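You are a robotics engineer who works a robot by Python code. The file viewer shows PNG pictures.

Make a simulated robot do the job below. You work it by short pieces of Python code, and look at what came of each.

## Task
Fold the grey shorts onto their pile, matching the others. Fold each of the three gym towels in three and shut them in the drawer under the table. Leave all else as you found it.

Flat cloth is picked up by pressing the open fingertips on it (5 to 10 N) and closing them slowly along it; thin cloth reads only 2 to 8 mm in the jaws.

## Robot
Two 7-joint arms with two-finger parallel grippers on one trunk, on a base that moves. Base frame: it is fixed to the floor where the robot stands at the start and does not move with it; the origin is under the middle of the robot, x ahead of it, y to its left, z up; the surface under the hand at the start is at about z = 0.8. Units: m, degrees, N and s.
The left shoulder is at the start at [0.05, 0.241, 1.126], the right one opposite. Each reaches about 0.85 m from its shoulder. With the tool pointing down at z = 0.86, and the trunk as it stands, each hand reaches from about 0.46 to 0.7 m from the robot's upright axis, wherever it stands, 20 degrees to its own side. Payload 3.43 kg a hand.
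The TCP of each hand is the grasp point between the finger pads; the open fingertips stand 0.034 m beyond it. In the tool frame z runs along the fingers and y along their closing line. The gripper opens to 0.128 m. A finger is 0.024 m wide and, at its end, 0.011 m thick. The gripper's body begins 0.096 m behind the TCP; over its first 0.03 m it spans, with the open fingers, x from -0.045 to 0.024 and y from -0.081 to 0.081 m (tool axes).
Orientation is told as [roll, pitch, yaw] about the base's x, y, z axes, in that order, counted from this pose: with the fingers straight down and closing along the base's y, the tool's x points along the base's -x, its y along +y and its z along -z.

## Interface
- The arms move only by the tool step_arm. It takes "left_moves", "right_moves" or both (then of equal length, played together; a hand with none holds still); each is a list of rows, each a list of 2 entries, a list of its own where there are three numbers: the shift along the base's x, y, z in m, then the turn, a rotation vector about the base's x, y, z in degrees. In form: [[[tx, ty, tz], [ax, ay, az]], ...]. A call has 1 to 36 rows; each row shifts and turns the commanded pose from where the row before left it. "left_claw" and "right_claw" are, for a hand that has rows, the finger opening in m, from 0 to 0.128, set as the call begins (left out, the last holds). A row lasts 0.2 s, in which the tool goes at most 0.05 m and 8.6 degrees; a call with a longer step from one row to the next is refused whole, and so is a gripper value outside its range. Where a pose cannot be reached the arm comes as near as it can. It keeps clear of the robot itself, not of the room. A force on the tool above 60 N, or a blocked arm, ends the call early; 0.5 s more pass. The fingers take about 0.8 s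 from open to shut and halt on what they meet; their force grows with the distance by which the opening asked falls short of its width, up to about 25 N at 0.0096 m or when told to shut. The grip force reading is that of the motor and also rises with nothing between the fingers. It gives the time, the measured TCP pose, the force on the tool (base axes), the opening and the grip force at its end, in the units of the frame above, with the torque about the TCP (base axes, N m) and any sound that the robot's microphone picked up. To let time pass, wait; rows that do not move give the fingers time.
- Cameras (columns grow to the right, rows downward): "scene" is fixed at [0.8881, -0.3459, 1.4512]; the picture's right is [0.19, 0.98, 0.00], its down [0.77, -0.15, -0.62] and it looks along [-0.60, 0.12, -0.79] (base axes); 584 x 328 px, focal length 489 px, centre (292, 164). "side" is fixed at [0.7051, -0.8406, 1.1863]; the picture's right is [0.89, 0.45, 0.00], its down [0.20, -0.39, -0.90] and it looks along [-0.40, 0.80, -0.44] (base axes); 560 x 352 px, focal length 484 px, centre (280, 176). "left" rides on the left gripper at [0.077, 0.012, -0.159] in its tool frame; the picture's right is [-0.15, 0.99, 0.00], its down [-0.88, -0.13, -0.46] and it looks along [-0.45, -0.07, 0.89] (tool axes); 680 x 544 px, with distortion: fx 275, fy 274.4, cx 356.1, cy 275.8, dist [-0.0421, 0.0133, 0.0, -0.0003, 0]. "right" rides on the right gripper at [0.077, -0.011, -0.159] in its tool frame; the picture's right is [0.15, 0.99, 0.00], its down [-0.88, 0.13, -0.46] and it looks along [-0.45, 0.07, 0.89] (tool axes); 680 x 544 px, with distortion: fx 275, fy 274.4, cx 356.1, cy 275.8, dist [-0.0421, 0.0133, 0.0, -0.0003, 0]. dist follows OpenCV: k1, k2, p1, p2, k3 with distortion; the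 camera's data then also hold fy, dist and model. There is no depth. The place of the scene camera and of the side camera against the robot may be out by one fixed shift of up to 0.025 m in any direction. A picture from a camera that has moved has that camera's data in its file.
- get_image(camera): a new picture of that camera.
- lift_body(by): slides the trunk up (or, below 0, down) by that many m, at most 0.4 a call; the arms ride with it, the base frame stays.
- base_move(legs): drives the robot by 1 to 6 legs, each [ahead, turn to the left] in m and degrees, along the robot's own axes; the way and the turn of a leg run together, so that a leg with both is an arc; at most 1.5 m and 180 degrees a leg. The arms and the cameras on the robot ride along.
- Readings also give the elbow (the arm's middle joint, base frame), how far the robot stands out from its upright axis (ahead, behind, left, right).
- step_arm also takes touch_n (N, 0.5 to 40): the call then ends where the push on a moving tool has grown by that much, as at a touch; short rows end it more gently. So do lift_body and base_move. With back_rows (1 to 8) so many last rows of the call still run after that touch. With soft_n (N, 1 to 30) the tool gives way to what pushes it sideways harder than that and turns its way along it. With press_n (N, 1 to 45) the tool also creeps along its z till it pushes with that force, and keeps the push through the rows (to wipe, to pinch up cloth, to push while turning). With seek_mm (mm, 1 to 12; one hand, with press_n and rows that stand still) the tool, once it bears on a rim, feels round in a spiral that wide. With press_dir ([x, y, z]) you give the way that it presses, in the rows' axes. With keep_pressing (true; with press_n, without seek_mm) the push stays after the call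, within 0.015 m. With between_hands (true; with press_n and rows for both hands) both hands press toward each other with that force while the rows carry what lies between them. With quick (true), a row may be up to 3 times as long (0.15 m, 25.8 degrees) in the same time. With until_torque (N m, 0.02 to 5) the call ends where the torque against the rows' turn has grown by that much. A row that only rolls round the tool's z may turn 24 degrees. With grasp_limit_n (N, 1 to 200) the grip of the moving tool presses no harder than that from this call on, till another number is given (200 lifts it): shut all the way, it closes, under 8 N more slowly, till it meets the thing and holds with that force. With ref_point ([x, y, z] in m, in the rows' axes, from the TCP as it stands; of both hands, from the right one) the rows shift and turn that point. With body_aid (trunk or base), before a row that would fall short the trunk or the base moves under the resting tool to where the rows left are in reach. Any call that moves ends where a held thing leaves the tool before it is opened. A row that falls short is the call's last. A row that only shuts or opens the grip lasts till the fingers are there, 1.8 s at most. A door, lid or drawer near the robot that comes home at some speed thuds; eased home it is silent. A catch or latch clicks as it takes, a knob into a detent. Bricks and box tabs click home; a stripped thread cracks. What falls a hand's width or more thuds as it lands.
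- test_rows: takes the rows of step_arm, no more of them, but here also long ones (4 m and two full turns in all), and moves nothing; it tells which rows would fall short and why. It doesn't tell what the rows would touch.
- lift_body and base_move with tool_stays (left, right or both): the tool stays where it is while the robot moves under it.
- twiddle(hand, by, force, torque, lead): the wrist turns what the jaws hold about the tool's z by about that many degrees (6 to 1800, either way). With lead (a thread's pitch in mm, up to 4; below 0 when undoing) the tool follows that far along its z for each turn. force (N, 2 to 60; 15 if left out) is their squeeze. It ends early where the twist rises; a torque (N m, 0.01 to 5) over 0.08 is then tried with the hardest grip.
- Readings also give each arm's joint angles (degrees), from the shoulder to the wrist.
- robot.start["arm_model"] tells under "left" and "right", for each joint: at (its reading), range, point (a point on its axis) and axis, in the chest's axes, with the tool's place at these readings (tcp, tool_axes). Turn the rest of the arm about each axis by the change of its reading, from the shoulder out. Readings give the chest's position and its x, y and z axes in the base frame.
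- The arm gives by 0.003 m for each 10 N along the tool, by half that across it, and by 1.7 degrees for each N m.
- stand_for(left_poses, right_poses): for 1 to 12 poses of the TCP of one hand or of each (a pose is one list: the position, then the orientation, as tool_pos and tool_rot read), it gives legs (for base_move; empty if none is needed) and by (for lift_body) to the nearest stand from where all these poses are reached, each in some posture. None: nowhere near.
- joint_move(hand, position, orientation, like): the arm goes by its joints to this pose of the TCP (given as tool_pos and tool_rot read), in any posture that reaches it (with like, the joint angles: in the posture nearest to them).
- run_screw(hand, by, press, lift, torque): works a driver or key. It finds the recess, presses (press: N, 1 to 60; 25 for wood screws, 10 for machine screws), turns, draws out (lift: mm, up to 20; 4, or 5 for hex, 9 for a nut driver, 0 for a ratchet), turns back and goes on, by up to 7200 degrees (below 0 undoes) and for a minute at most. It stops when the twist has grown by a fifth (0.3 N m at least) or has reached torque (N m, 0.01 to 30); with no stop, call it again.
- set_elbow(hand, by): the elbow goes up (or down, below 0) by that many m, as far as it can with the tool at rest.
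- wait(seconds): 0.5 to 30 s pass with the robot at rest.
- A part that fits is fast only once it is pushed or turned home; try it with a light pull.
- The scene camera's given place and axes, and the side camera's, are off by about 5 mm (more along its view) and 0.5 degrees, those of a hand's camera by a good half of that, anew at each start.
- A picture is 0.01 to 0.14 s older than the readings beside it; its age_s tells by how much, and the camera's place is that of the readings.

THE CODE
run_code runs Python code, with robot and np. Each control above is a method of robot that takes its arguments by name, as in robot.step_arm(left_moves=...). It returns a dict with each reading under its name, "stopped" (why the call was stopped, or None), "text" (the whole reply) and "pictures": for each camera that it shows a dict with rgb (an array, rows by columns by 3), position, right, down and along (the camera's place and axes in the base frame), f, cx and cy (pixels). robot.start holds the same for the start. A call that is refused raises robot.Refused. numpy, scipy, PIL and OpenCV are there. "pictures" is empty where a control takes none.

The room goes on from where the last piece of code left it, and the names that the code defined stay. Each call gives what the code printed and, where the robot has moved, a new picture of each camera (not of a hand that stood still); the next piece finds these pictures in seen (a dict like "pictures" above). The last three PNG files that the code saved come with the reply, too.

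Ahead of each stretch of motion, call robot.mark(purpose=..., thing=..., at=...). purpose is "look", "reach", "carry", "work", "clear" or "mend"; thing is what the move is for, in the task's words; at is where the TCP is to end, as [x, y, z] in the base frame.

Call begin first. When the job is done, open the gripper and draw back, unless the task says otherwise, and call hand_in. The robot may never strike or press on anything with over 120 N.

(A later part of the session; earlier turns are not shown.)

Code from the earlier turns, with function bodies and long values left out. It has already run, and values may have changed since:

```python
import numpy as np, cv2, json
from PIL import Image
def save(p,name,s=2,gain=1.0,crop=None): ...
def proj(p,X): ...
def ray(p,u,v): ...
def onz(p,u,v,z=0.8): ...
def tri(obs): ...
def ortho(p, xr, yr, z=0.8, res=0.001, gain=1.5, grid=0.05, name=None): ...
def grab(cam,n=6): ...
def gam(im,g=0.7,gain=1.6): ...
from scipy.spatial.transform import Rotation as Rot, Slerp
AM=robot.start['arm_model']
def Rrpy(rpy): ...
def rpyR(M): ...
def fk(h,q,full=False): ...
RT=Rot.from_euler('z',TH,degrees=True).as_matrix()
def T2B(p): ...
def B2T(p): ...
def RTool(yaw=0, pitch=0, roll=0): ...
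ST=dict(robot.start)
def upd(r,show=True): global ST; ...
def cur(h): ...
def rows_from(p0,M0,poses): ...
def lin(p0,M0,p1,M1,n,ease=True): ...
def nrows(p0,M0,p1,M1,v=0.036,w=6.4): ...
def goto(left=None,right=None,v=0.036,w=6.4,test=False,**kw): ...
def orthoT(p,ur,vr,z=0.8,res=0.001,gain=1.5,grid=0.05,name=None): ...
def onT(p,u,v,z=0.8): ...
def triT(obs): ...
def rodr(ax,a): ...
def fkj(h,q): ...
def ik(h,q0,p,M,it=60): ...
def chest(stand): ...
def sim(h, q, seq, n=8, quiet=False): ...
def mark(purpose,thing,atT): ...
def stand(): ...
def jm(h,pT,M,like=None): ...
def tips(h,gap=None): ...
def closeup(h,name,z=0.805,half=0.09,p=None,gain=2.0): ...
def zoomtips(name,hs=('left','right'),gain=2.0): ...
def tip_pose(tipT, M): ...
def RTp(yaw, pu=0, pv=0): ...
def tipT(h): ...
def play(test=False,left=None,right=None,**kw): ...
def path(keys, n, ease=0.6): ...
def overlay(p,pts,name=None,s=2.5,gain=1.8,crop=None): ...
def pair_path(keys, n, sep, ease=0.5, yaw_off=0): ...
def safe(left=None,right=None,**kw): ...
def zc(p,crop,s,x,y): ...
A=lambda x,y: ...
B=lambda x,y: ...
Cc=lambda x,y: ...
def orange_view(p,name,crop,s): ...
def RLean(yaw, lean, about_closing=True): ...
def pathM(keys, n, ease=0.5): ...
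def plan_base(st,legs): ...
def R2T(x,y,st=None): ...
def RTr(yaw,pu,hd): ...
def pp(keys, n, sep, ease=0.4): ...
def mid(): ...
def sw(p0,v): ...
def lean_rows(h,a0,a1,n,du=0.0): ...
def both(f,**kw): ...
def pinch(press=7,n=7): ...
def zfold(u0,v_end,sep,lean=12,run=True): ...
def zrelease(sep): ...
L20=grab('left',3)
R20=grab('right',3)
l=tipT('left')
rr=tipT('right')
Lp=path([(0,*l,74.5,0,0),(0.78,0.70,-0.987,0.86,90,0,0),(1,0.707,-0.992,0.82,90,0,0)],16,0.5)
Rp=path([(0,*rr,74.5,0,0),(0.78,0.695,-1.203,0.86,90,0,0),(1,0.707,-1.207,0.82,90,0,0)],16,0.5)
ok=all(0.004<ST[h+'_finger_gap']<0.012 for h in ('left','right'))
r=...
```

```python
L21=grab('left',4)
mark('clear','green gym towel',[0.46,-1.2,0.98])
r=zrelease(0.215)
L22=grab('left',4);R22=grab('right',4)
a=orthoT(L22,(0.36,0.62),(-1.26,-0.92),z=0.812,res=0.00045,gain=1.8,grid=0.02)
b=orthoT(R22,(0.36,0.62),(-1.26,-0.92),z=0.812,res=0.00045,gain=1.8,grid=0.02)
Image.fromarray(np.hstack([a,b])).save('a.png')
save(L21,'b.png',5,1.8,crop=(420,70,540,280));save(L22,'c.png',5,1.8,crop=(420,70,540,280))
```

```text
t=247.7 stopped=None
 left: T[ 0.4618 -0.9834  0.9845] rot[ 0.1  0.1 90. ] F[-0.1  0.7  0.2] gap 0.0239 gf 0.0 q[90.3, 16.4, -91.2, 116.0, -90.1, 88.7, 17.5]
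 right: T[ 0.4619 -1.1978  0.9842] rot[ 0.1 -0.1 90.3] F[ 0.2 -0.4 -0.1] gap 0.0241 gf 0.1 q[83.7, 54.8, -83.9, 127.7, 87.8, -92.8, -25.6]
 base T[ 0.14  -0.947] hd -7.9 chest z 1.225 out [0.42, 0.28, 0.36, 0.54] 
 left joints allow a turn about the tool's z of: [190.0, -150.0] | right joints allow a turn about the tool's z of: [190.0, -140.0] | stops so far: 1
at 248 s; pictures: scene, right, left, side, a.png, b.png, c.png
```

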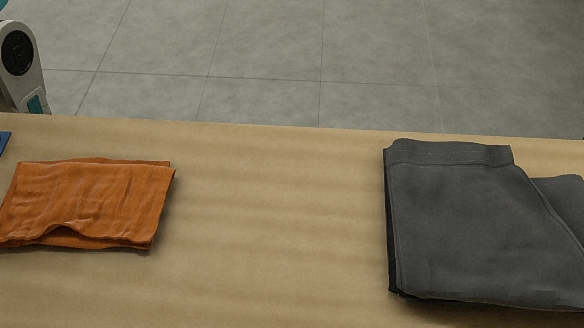

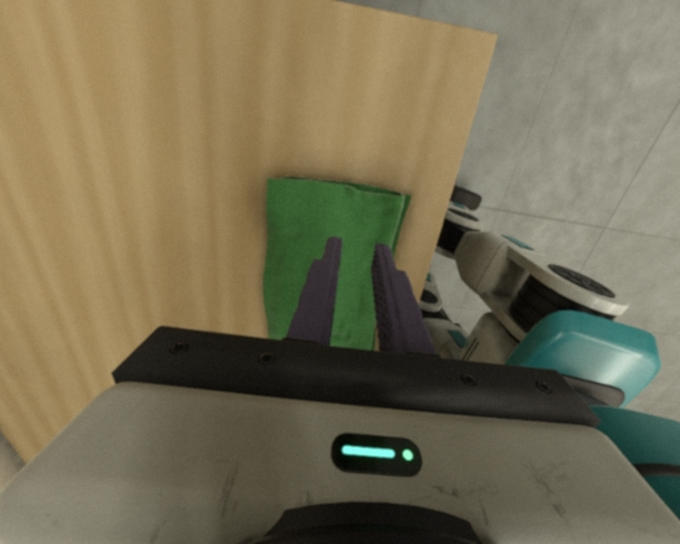

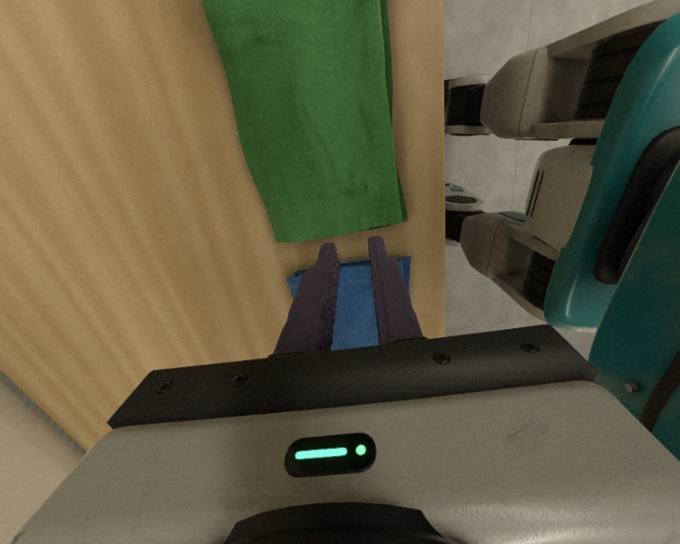

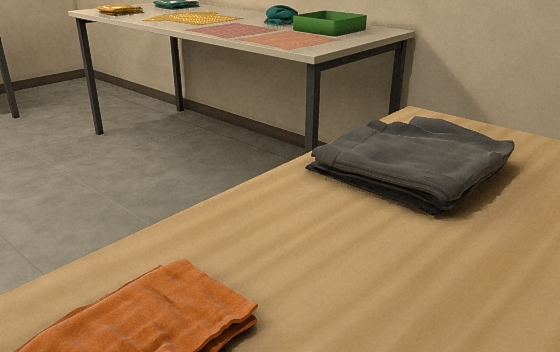

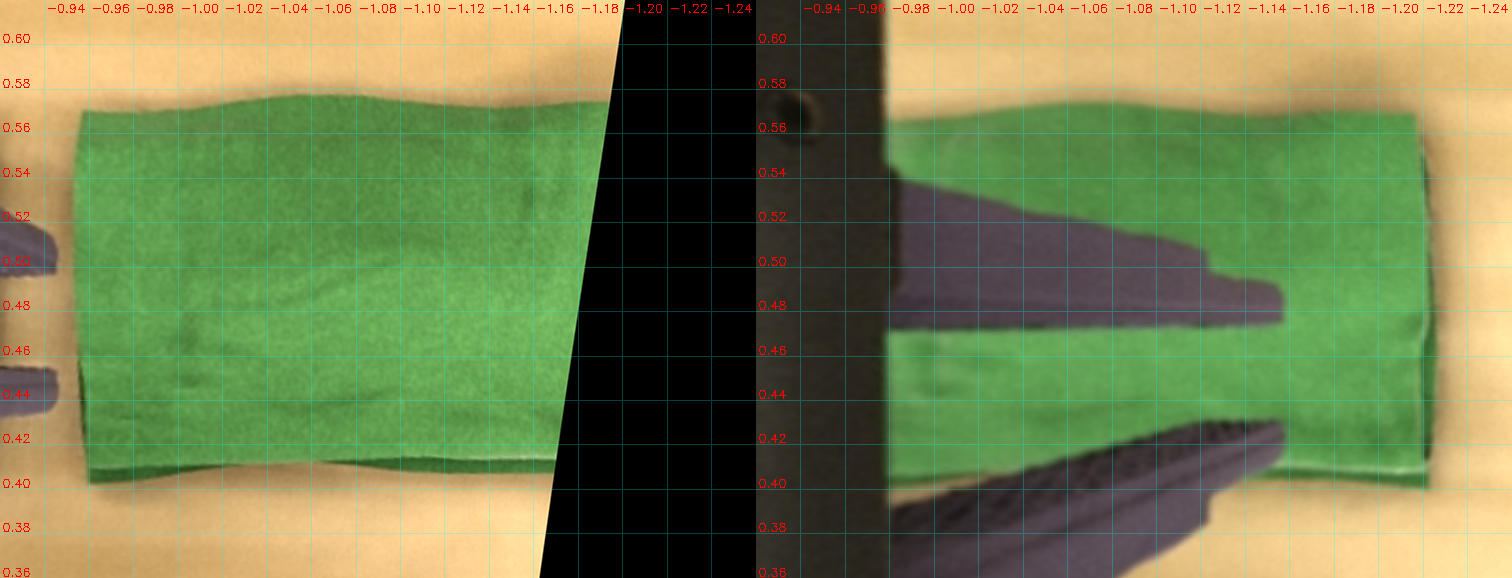

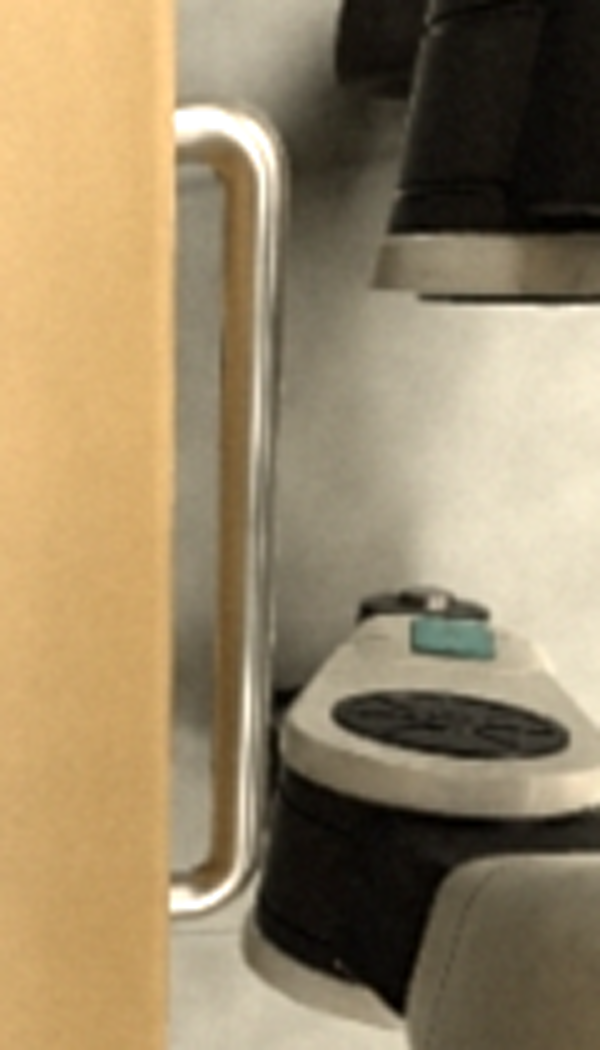

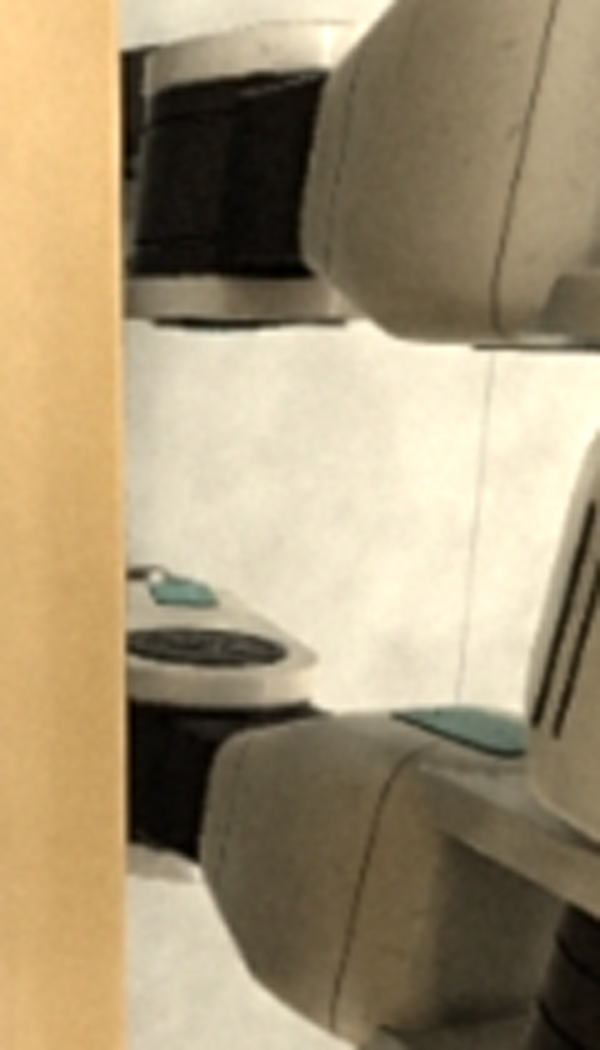

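```python
pL=grab('left');pR=grab('right');pS=grab('side');pC=grab('scene')
save(pL,'a.png',1.5,1.3);save(pR,'b.png',1.5,1.3);save(pS,'c.png',2,1.2)
print(stand(), tipT('left'), tipT('right'))
print(ST['left_joint angles'],ST['right_joint angles'],ST['trunk travel left (down, up)'],ST['stands out'],ST['chest position'])
print(AM['left']['range'],AM['right']['range'])
```

```text
(np.float64(0.13998861900262505), np.float64(-0.9473977129747243), -7.9399999999999995, 1.225) [ 0.46172091 -0.98346203  0.9505001 ] [ 0.46185855 -1.19778477  0.9502001 ]
[90.3, 16.4, -91.2, 116.0, -90.1, 88.7, 17.5] [83.7, 54.8, -83.9, 127.7, 87.8, -92.8, -25.6] [-0.396, 0.005] [0.42, 0.28, 0.36, 0.54] [-0.1052, -0.9532, 1.225]
[[-66.0, 170.0], [-23.0, 147.0], [-147.0, 147.0], [2.0, 144.0], [-164.0, 164.0], [-115.0, 115.0], [-172.0, 172.0]] [[-66.0, 170.0], [-23.0, 147.0], [-147.0, 147.0], [2.0, 144.0], [-164.0, 164.0], [-115.0, 115.0], [-172.0, 172.0]]
at 248 s; pictures: a.png, b.png, c.png
```

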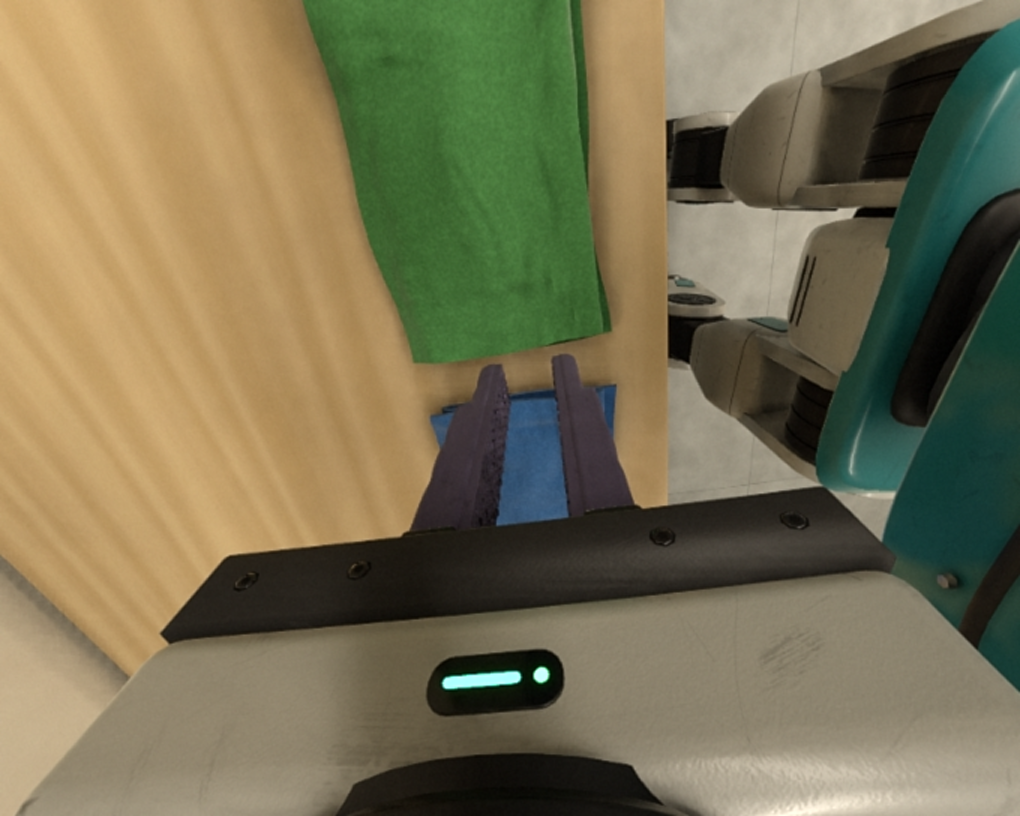

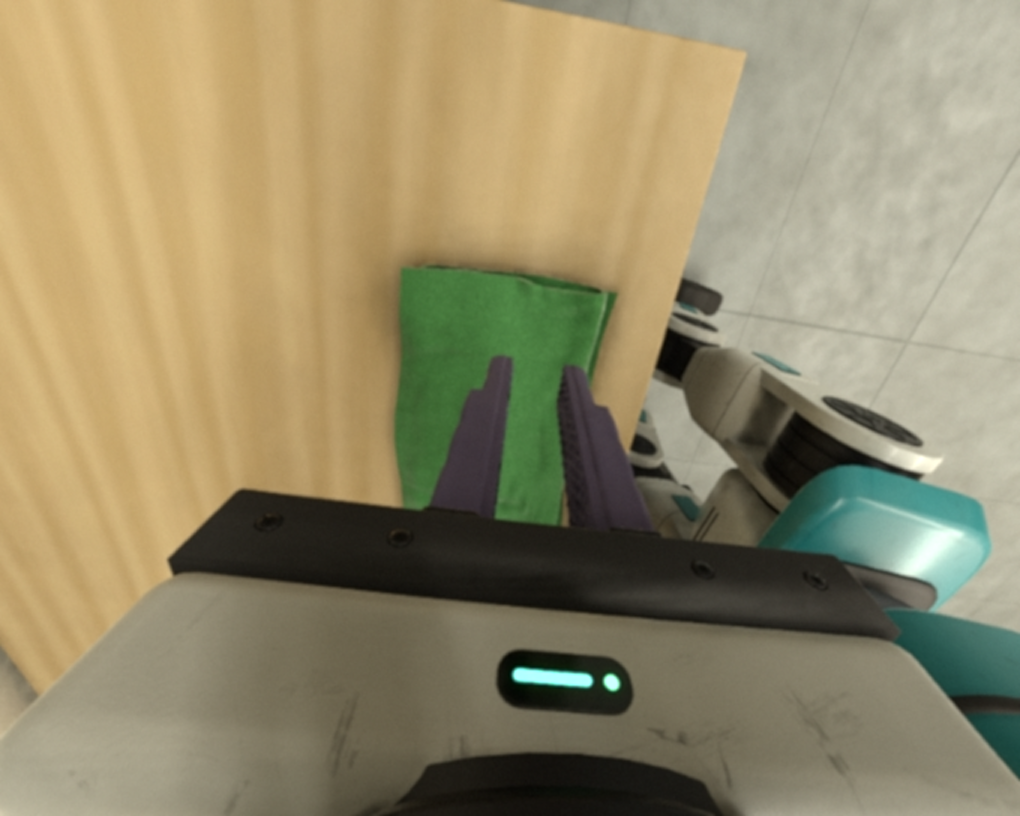

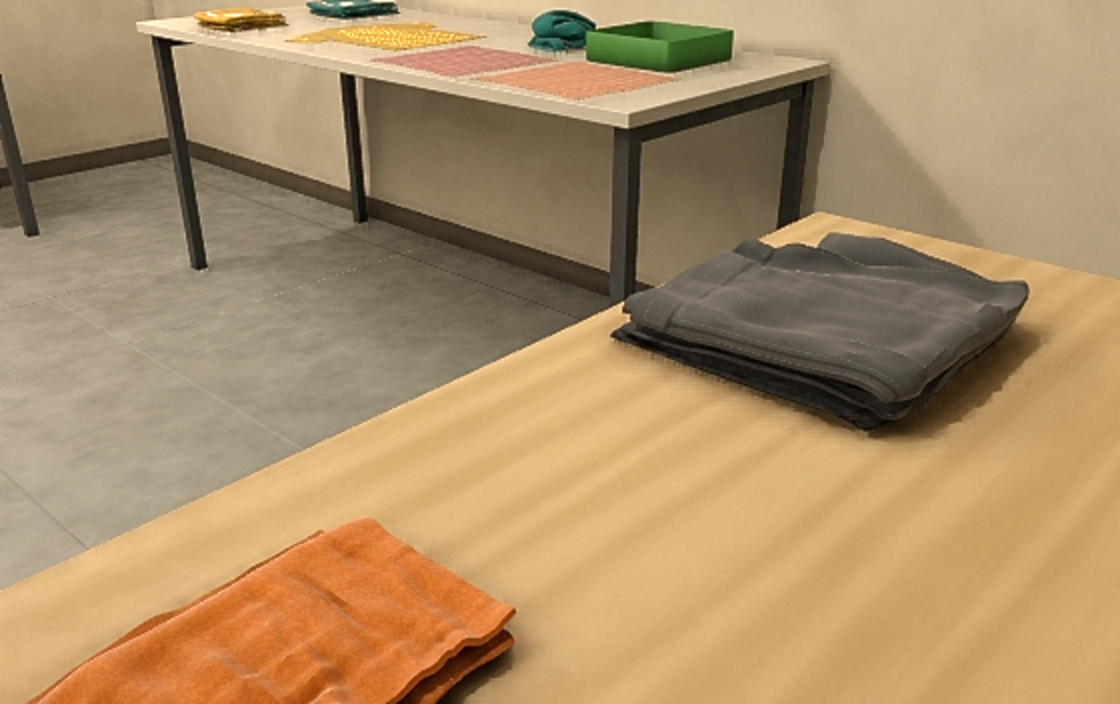

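```python
print(plan_base(stand(),[[-0.46,7.9]]))
st=(-0.32,-0.915,0,1.126)
qR=ST['right_joint angles']; qL=ST['left_joint angles']
for pu,yz in ((60,0),(60,15),(70,20),(50,15)):
    M=RT@Rot.from_euler('z',yz,degrees=True).as_matrix()@RT.T@RTp(90,pu,0)
    d=B2T(M[:,2]); H=np.array([0.322,-1.012,0.68])
    print(pu,yz,np.round(d,2),np.round(B2T(M[:,1]),2))
    sim('right',qR,[('pre',st,H-0.014*d-0.08*d,M),('grip',st,H-0.014*d,M),('pull',st,H-0.014*d-[0.28,0,0],M)])
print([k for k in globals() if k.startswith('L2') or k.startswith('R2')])
save(L21,'a.png',1.5,1.4)
print(B2T(L21['position']))
```

```text
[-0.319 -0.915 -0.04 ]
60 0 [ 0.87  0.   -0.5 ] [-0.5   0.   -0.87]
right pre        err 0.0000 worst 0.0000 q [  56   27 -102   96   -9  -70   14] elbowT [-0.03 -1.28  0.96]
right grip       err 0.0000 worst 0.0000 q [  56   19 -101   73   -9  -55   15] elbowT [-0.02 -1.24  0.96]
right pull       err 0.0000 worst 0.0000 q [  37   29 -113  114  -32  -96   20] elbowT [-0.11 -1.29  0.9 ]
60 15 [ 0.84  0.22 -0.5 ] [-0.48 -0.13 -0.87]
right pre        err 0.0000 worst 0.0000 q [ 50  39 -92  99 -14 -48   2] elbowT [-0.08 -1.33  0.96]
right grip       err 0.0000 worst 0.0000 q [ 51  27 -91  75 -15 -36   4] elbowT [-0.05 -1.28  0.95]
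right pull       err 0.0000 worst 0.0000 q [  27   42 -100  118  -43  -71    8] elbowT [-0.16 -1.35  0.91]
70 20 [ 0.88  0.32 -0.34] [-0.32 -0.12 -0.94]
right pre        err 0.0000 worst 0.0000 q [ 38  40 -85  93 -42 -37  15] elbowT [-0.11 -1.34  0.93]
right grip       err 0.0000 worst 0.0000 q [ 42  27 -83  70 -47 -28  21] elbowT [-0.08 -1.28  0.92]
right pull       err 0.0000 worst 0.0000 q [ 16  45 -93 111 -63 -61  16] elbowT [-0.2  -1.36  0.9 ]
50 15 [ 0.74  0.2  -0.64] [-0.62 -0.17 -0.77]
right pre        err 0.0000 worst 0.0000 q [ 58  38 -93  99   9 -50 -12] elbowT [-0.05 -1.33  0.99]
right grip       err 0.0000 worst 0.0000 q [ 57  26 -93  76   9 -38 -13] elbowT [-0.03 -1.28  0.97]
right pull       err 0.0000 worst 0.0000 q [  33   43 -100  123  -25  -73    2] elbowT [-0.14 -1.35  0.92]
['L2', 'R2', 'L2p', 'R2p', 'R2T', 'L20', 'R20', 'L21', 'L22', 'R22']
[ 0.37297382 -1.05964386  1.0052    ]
at 248 s; pictures: a.png
```

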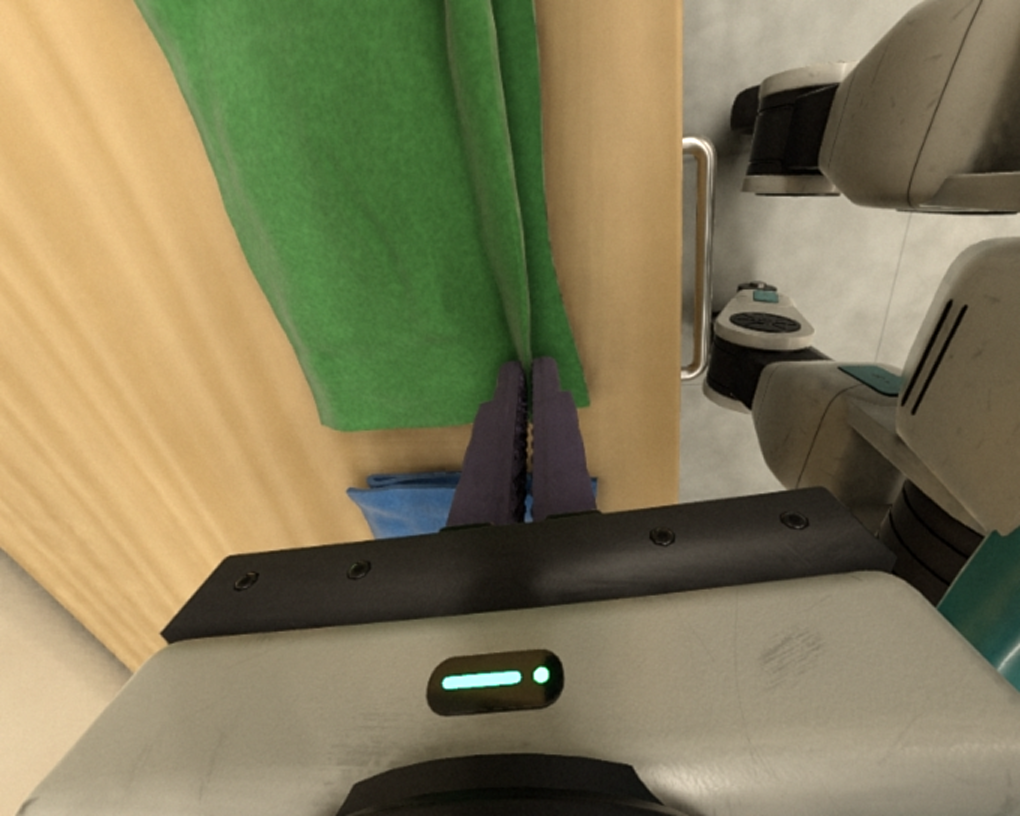

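```python
mark('reach','drawer handle',[0.31,-1.012,0.687])
r=upd(robot.base_move(legs=[[-0.46,7.9]]))
pL=grab('left');pR=grab('right'); L30,R30=pL,pR
save(pL,'a.png',1.5,1.3);save(pR,'b.png',1.5,1.3)
print(stand(),tipT('left'),tipT('right'))
```

```text
t=250.7 stopped=None
 left: T[ 0.0068 -0.907   0.9843] rot[ 0.1  0.1 97.7] F[-1.8  0.5 -0.1] gap 0.0239 gf 0.0 q[90.3, 16.4, -91.2, 116.0, -90.2, 88.7, 17.6]
 right: T[ 0.0361 -1.1194  0.984 ] rot[-0.  -0.1 98. ] F[0.5 0.2 0. ] gap 0.0241 gf 0.1 q[83.6, 54.9, -84.0, 127.7, 87.7, -92.8, -25.6]
 base T[-0.315 -0.914] hd 0.1 chest z 1.225 out [0.42, 0.28, 0.36, 0.54] 
 stops so far: 1
(np.float64(-0.3146630128491093), np.float64(-0.9142353298493345), 0.0600000000000005, 1.225) [ 0.00674978 -0.90706366  0.9503001 ] [ 0.03608451 -1.11938587  0.95000005]
at 251 s; pictures: scene, right, left, side, a.png, b.png
```

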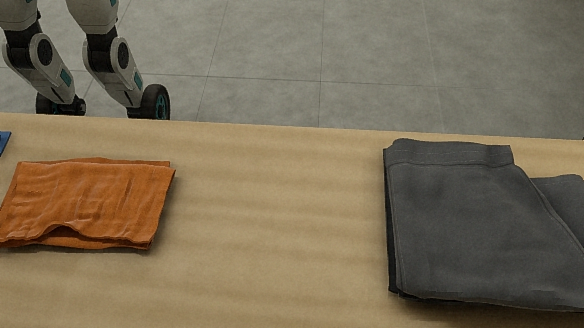

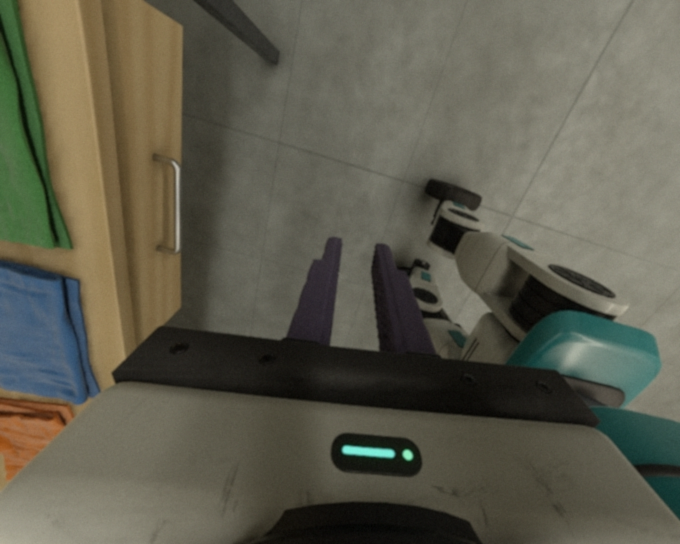

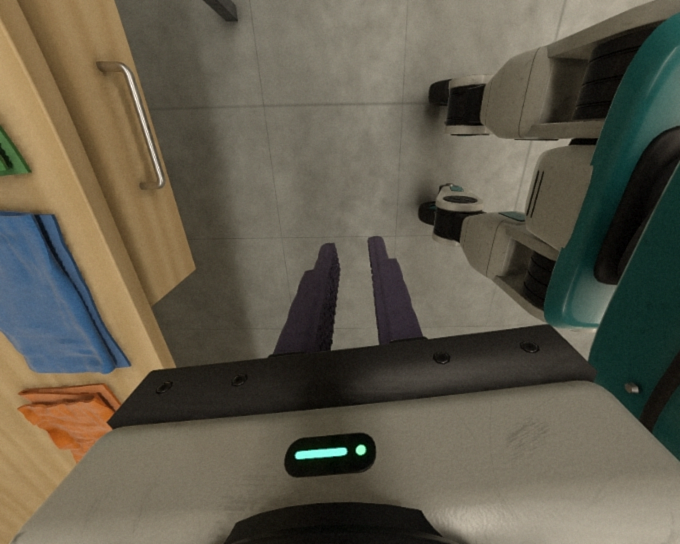

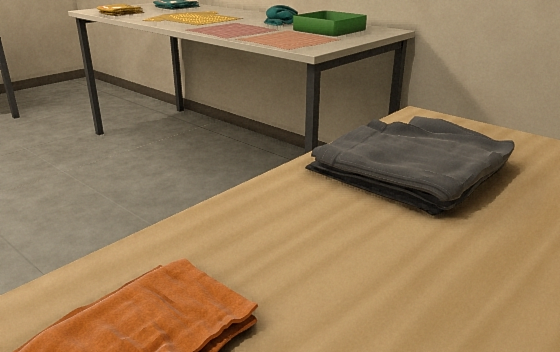

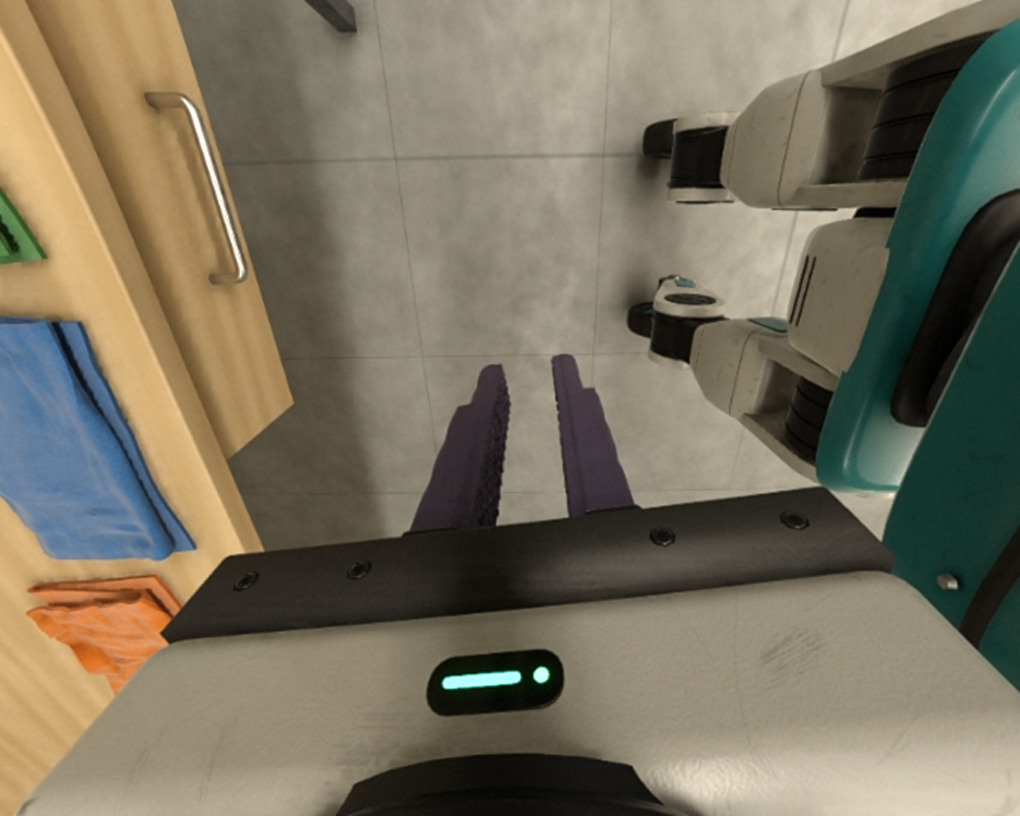

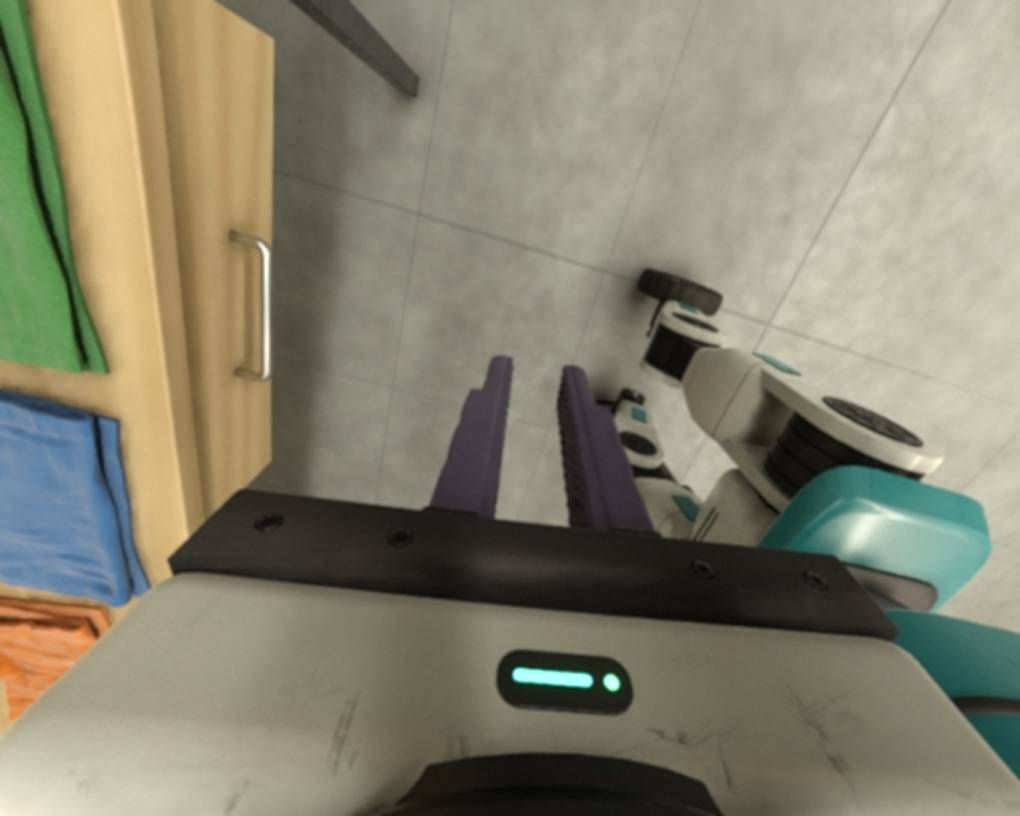

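```python
k=1/1.5
def f(x,y): return (x+0.5)*k-0.5,(y+0.5)*k-0.5
print('corner right',triT([(L30,*f(187,102)),(R30,*f(264,245)),(L21,*f(707,148))]))
print('corner left',triT([(L30,*f(240,275)),(R30,*f(265,374)),(L21,*f(701,370))]))
print('foot right',triT([(L30,*f(150,100)),(R30,*f(233,236))]))
print('foot left',triT([(L30,*f(213,279)),(R30,*f(238,372))]))
print('front bottom left',triT([(L30,*f(294,403)),(R30,*f(272,461))]))
for z in (0.67,0.68,0.69):
    print(z,'L30',onT(L30,*f(216,190),z),'R30',onT(R30,*f(266,310),z),'L21',onT(L21,*f(706,260),z))
print('table edge',onT(L30,*f(128,300),0.8),onT(R30,*f(157,300),0.8))
save(L30,'a.png',4,1.4,crop=(0,0,240,330))
```

```text
corner right (array([ 0.3241, -1.0777,  0.6826]), [array([1.9, 0.3]), array([-1.6,  0.3]), array([ 0. , -1.1])])
corner left (array([ 0.3239, -0.9246,  0.6827]), [array([ 2. , -0.5]), array([-1.9,  0.6]), array([-0.1, -0.5])])
foot right (array([ 0.3534, -1.0793,  0.6876]), [array([ 2.2, -0.3]), array([-1.9,  0.1])])
foot left (array([ 0.3523, -0.9217,  0.6877]), [array([ 1.6, -0.5]), array([-1.6,  0.3])])
front bottom left (array([ 0.3502, -0.7395,  0.6174]), [array([ 0.9, -0.4]), array([-1. ,  0.3])])
0.67 L30 [ 0.3339 -1.0066  0.67  ] R30 [ 0.3265 -1.0028  0.67  ] L21 [ 0.3209 -1.0058  0.67  ]
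0.68 L30 [ 0.327  -1.0061  0.68  ] R30 [ 0.3208 -1.0069  0.68  ] L21 [ 0.3224 -1.0074  0.68  ]
0.69 L30 [ 0.3201 -1.0057  0.69  ] R30 [ 0.3152 -1.0109  0.69  ] L21 [ 0.324 -1.009  0.69 ]
table edge [ 0.3482 -0.9213  0.8   ] [ 0.3427 -1.0385  0.8   ]
at 251 s; pictures: a.png
```

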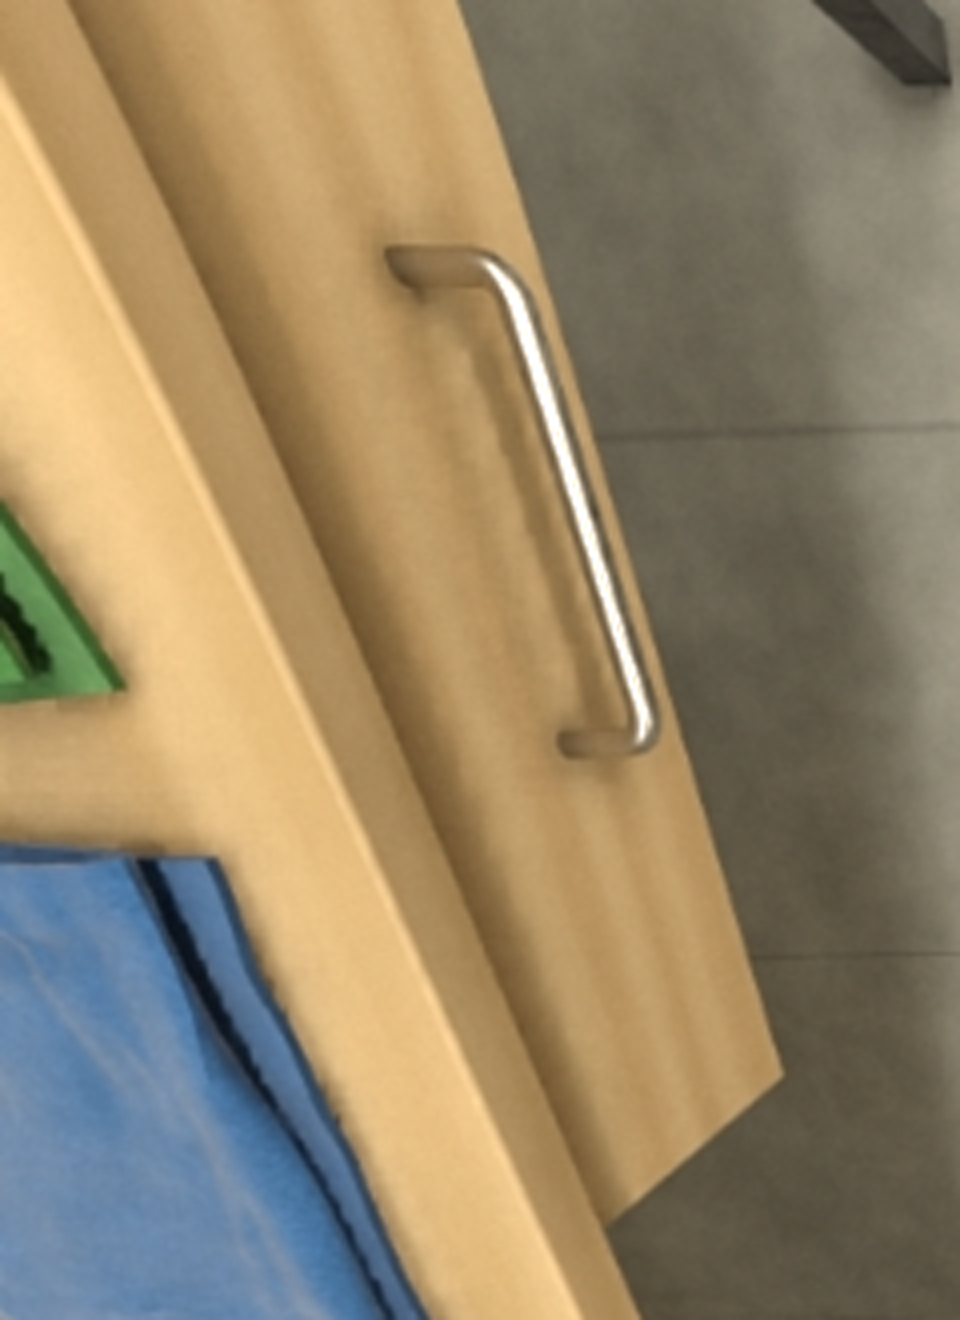

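```python
H=np.array([0.3225,-1.007,0.682])
def Mh(pu,side):
    M=RTp(90,pu,0); ax=M[:,1]*(1 if M[2,1]>0 else -1)
    return Rot.from_rotvec(ax*np.radians(side)).as_matrix()@M
for pu,side in ((65,0),(65,12),(60,12)):
    M=Mh(pu,side); d=B2T(M[:,2])
    g=tip_pose(H+0.017*d,M); pre=tip_pose(H-0.05*d,M); end=tip_pose(H+0.017*d-[0.26,0,0],M)
    ps=lin(*cur('right'),*pre,12)+lin(*pre,*g,3)+lin(*g,*end,10)
    print(pu,side,np.round(d,2)); play(test=True,right=ps)
```

```text
65 0 [ 0.91  0.   -0.42]
every row is in reach
65 12 [ 0.89  0.21 -0.41]
every row is in reach
60 12 [ 0.85  0.21 -0.49]
every row is in reach
at 251 s; pictures: scene, side
```

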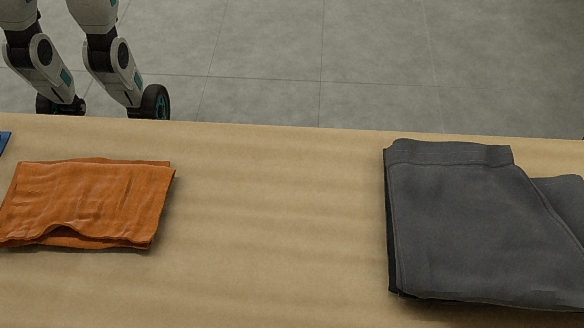

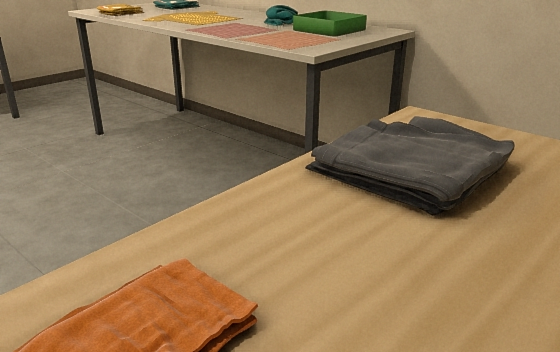

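```python
MH=Mh(65,12); dH=B2T(MH[:,2])
pre=tip_pose(H-0.035*dH,MH)
mark('reach','drawer handle',H-0.017*dH)
r=safe(right=lin(*cur('right'),*pre,13),right_claw=0.04)
pL=grab('left');pR=grab('right'); L31,R31=pL,pR
save(pL,'a.png',3,1.4,crop=(0,0,340,330));save(pR,'b.png',2,1.4)
```

```text
t=253.8 stopped=None
 left: T[ 0.0066 -0.907   0.9843] rot[ 0.1  0.1 97.7] F[-0.9  0.1  0. ] gap 0.0239 gf 0.1 q[90.4, 16.4, -91.2, 116.1, -90.1, 88.8, 17.6]
 right: T[ 0.2614 -1.0223  0.7103] rot[-65.5  -4.9 101. ] F[-1.6 -0.4  0.9] gap 0.0403 gf 0.0 q[36.1, 23.4, -87.7, 66.8, -46.5, -38.3, 30.6]
 base T[-0.315 -0.914] hd 0.1 chest z 1.2245 out [0.62, 0.28, 0.36, 0.41] 
 right joints allow a turn about the tool's z of: [250.0, -240.0] | stops so far: 1
at 254 s; pictures: scene, right, side, a.png, b.png
```

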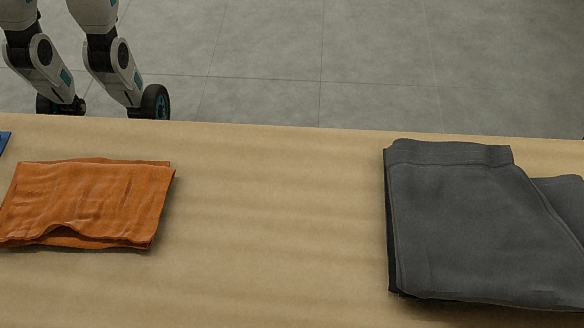

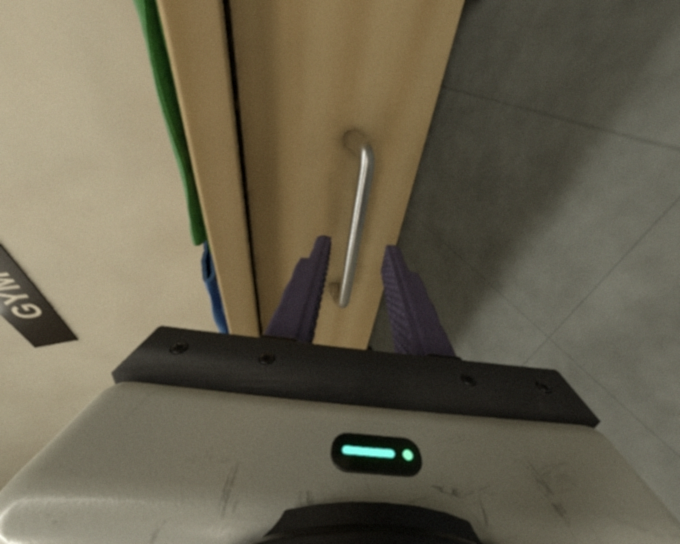

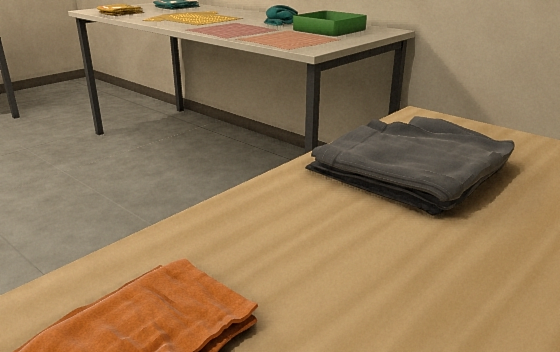

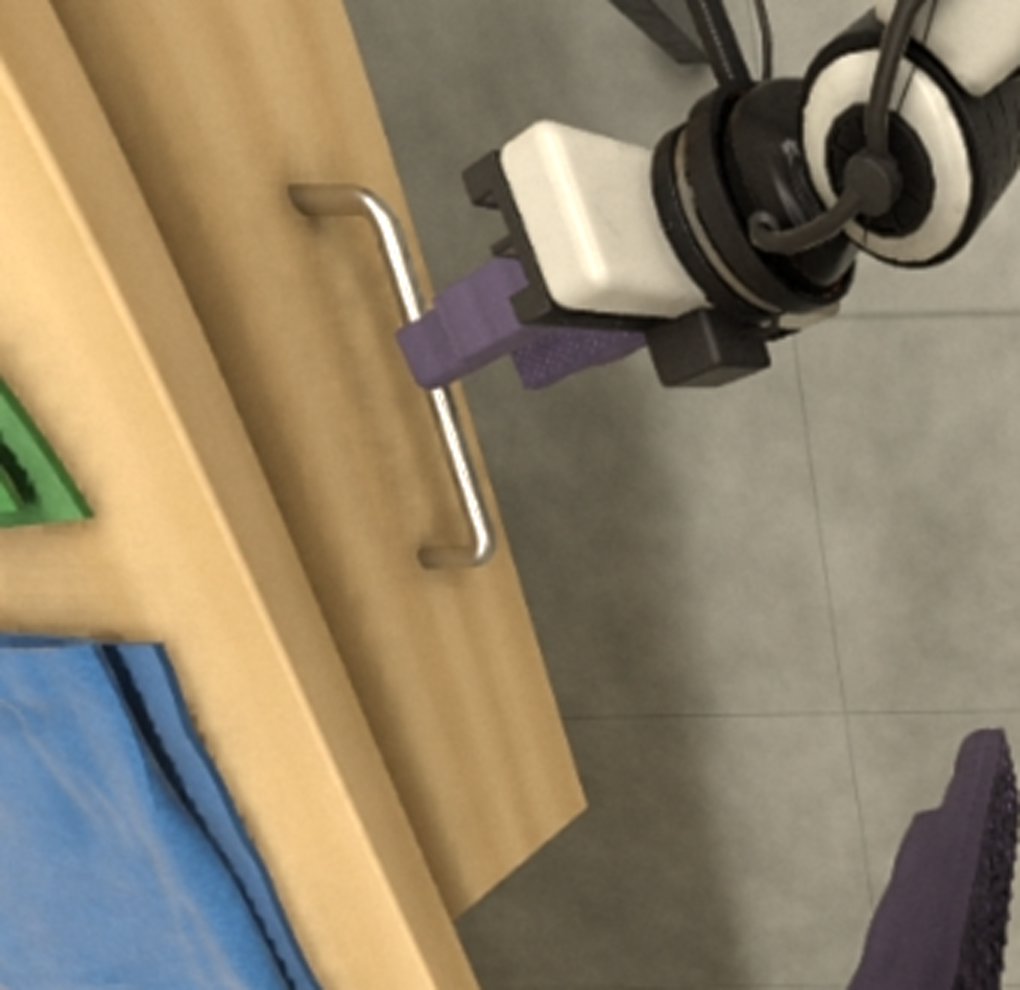

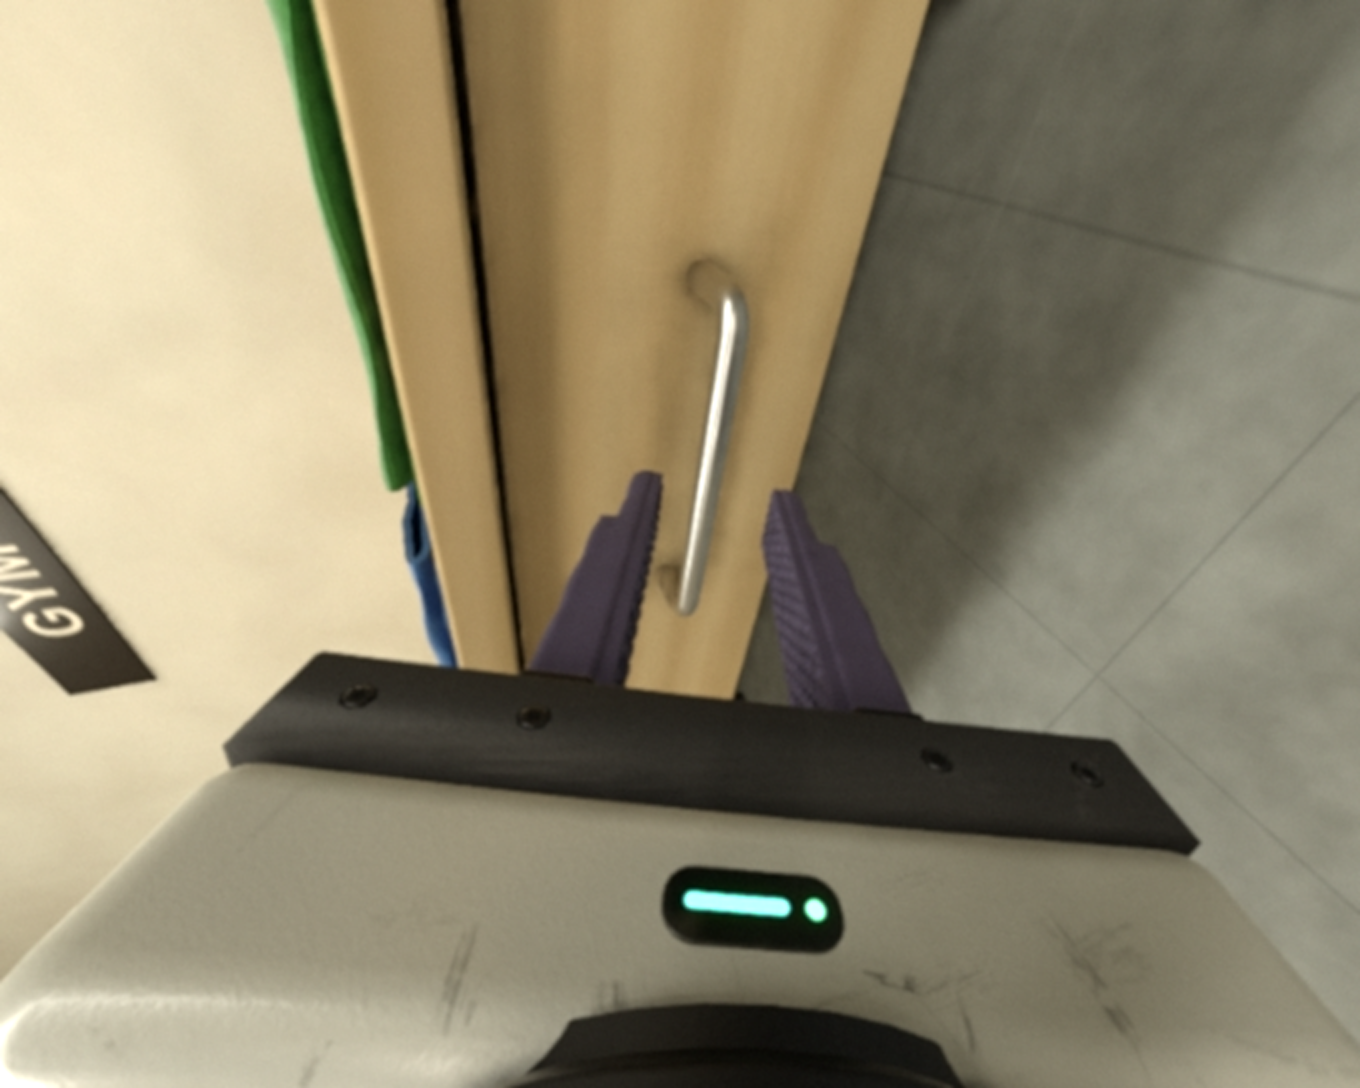

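```python
def f2(x,y): return (x+0.5)/2-0.5,(y+0.5)/2-0.5
print('corner right',triT([(L30,*f(187,102)),(R30,*f(264,245)),(L21,*f(707,148)),(R31,*f2(733,300))]))
print('corner left',triT([(L30,*f(240,275)),(R30,*f(265,374)),(L21,*f(701,370)),(R31,*f2(688,605))]))
print('foot right',triT([(L30,*f(150,100)),(R30,*f(233,236)),(R31,*f2(704,279))]))
pts=[T2B(H+[0,dv,0]) for dv in np.linspace(-0.07,0.07,15)]
p,M=cur('right')
for s in (-1,1):
    for x in (-0.012,0.012):
        pts.append(p+M@np.array([x,s*0.02,0.034]))
overlay(R31,pts,'a.png',4,1.5,crop=(240,100,480,350))
# top edge of the drawer front / table underside on plane u=0.358
def onU(p,c,r,u):
    a=B2T(p['position']); b=B2T(onz(p,c,r,p['position'][2]-0.1)); d=b-a; return np.round(a+d*(u-a[0])/d[0],4)
print('front top',onU(R31,*f2(497,400),0.358),'bottom',onU(R31,*f2(826,350),0.358),'table under',onU(R31,*f2(488,400),0.349),'table top',onU(R31,*f2(395,400),0.349))
```

```text
corner right (array([ 0.324 , -1.0779,  0.684 ]), [array([ 1.2, -0.1]), array([-2. ,  0.2]), array([ 0.5, -1.6]), array([1.2, 1.3])])
corner left (array([ 0.3239, -0.9246,  0.6826]), [array([ 2. , -0.5]), array([-1.9,  0.6]), array([-0.1, -0.5]), array([-0.1,  0. ])])
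foot right (array([ 0.3552, -1.0787,  0.6842]), [array([3.1, 0.9]), array([-1.7, -0. ]), array([-0.9, -1.6])])
front top [ 0.358  -1.0282  0.7647] bottom [ 0.358  -1.048   0.6133] table under [ 0.349  -1.0326  0.7686] table top [ 0.349  -1.0342  0.7999]
at 254 s; pictures: a.png
```

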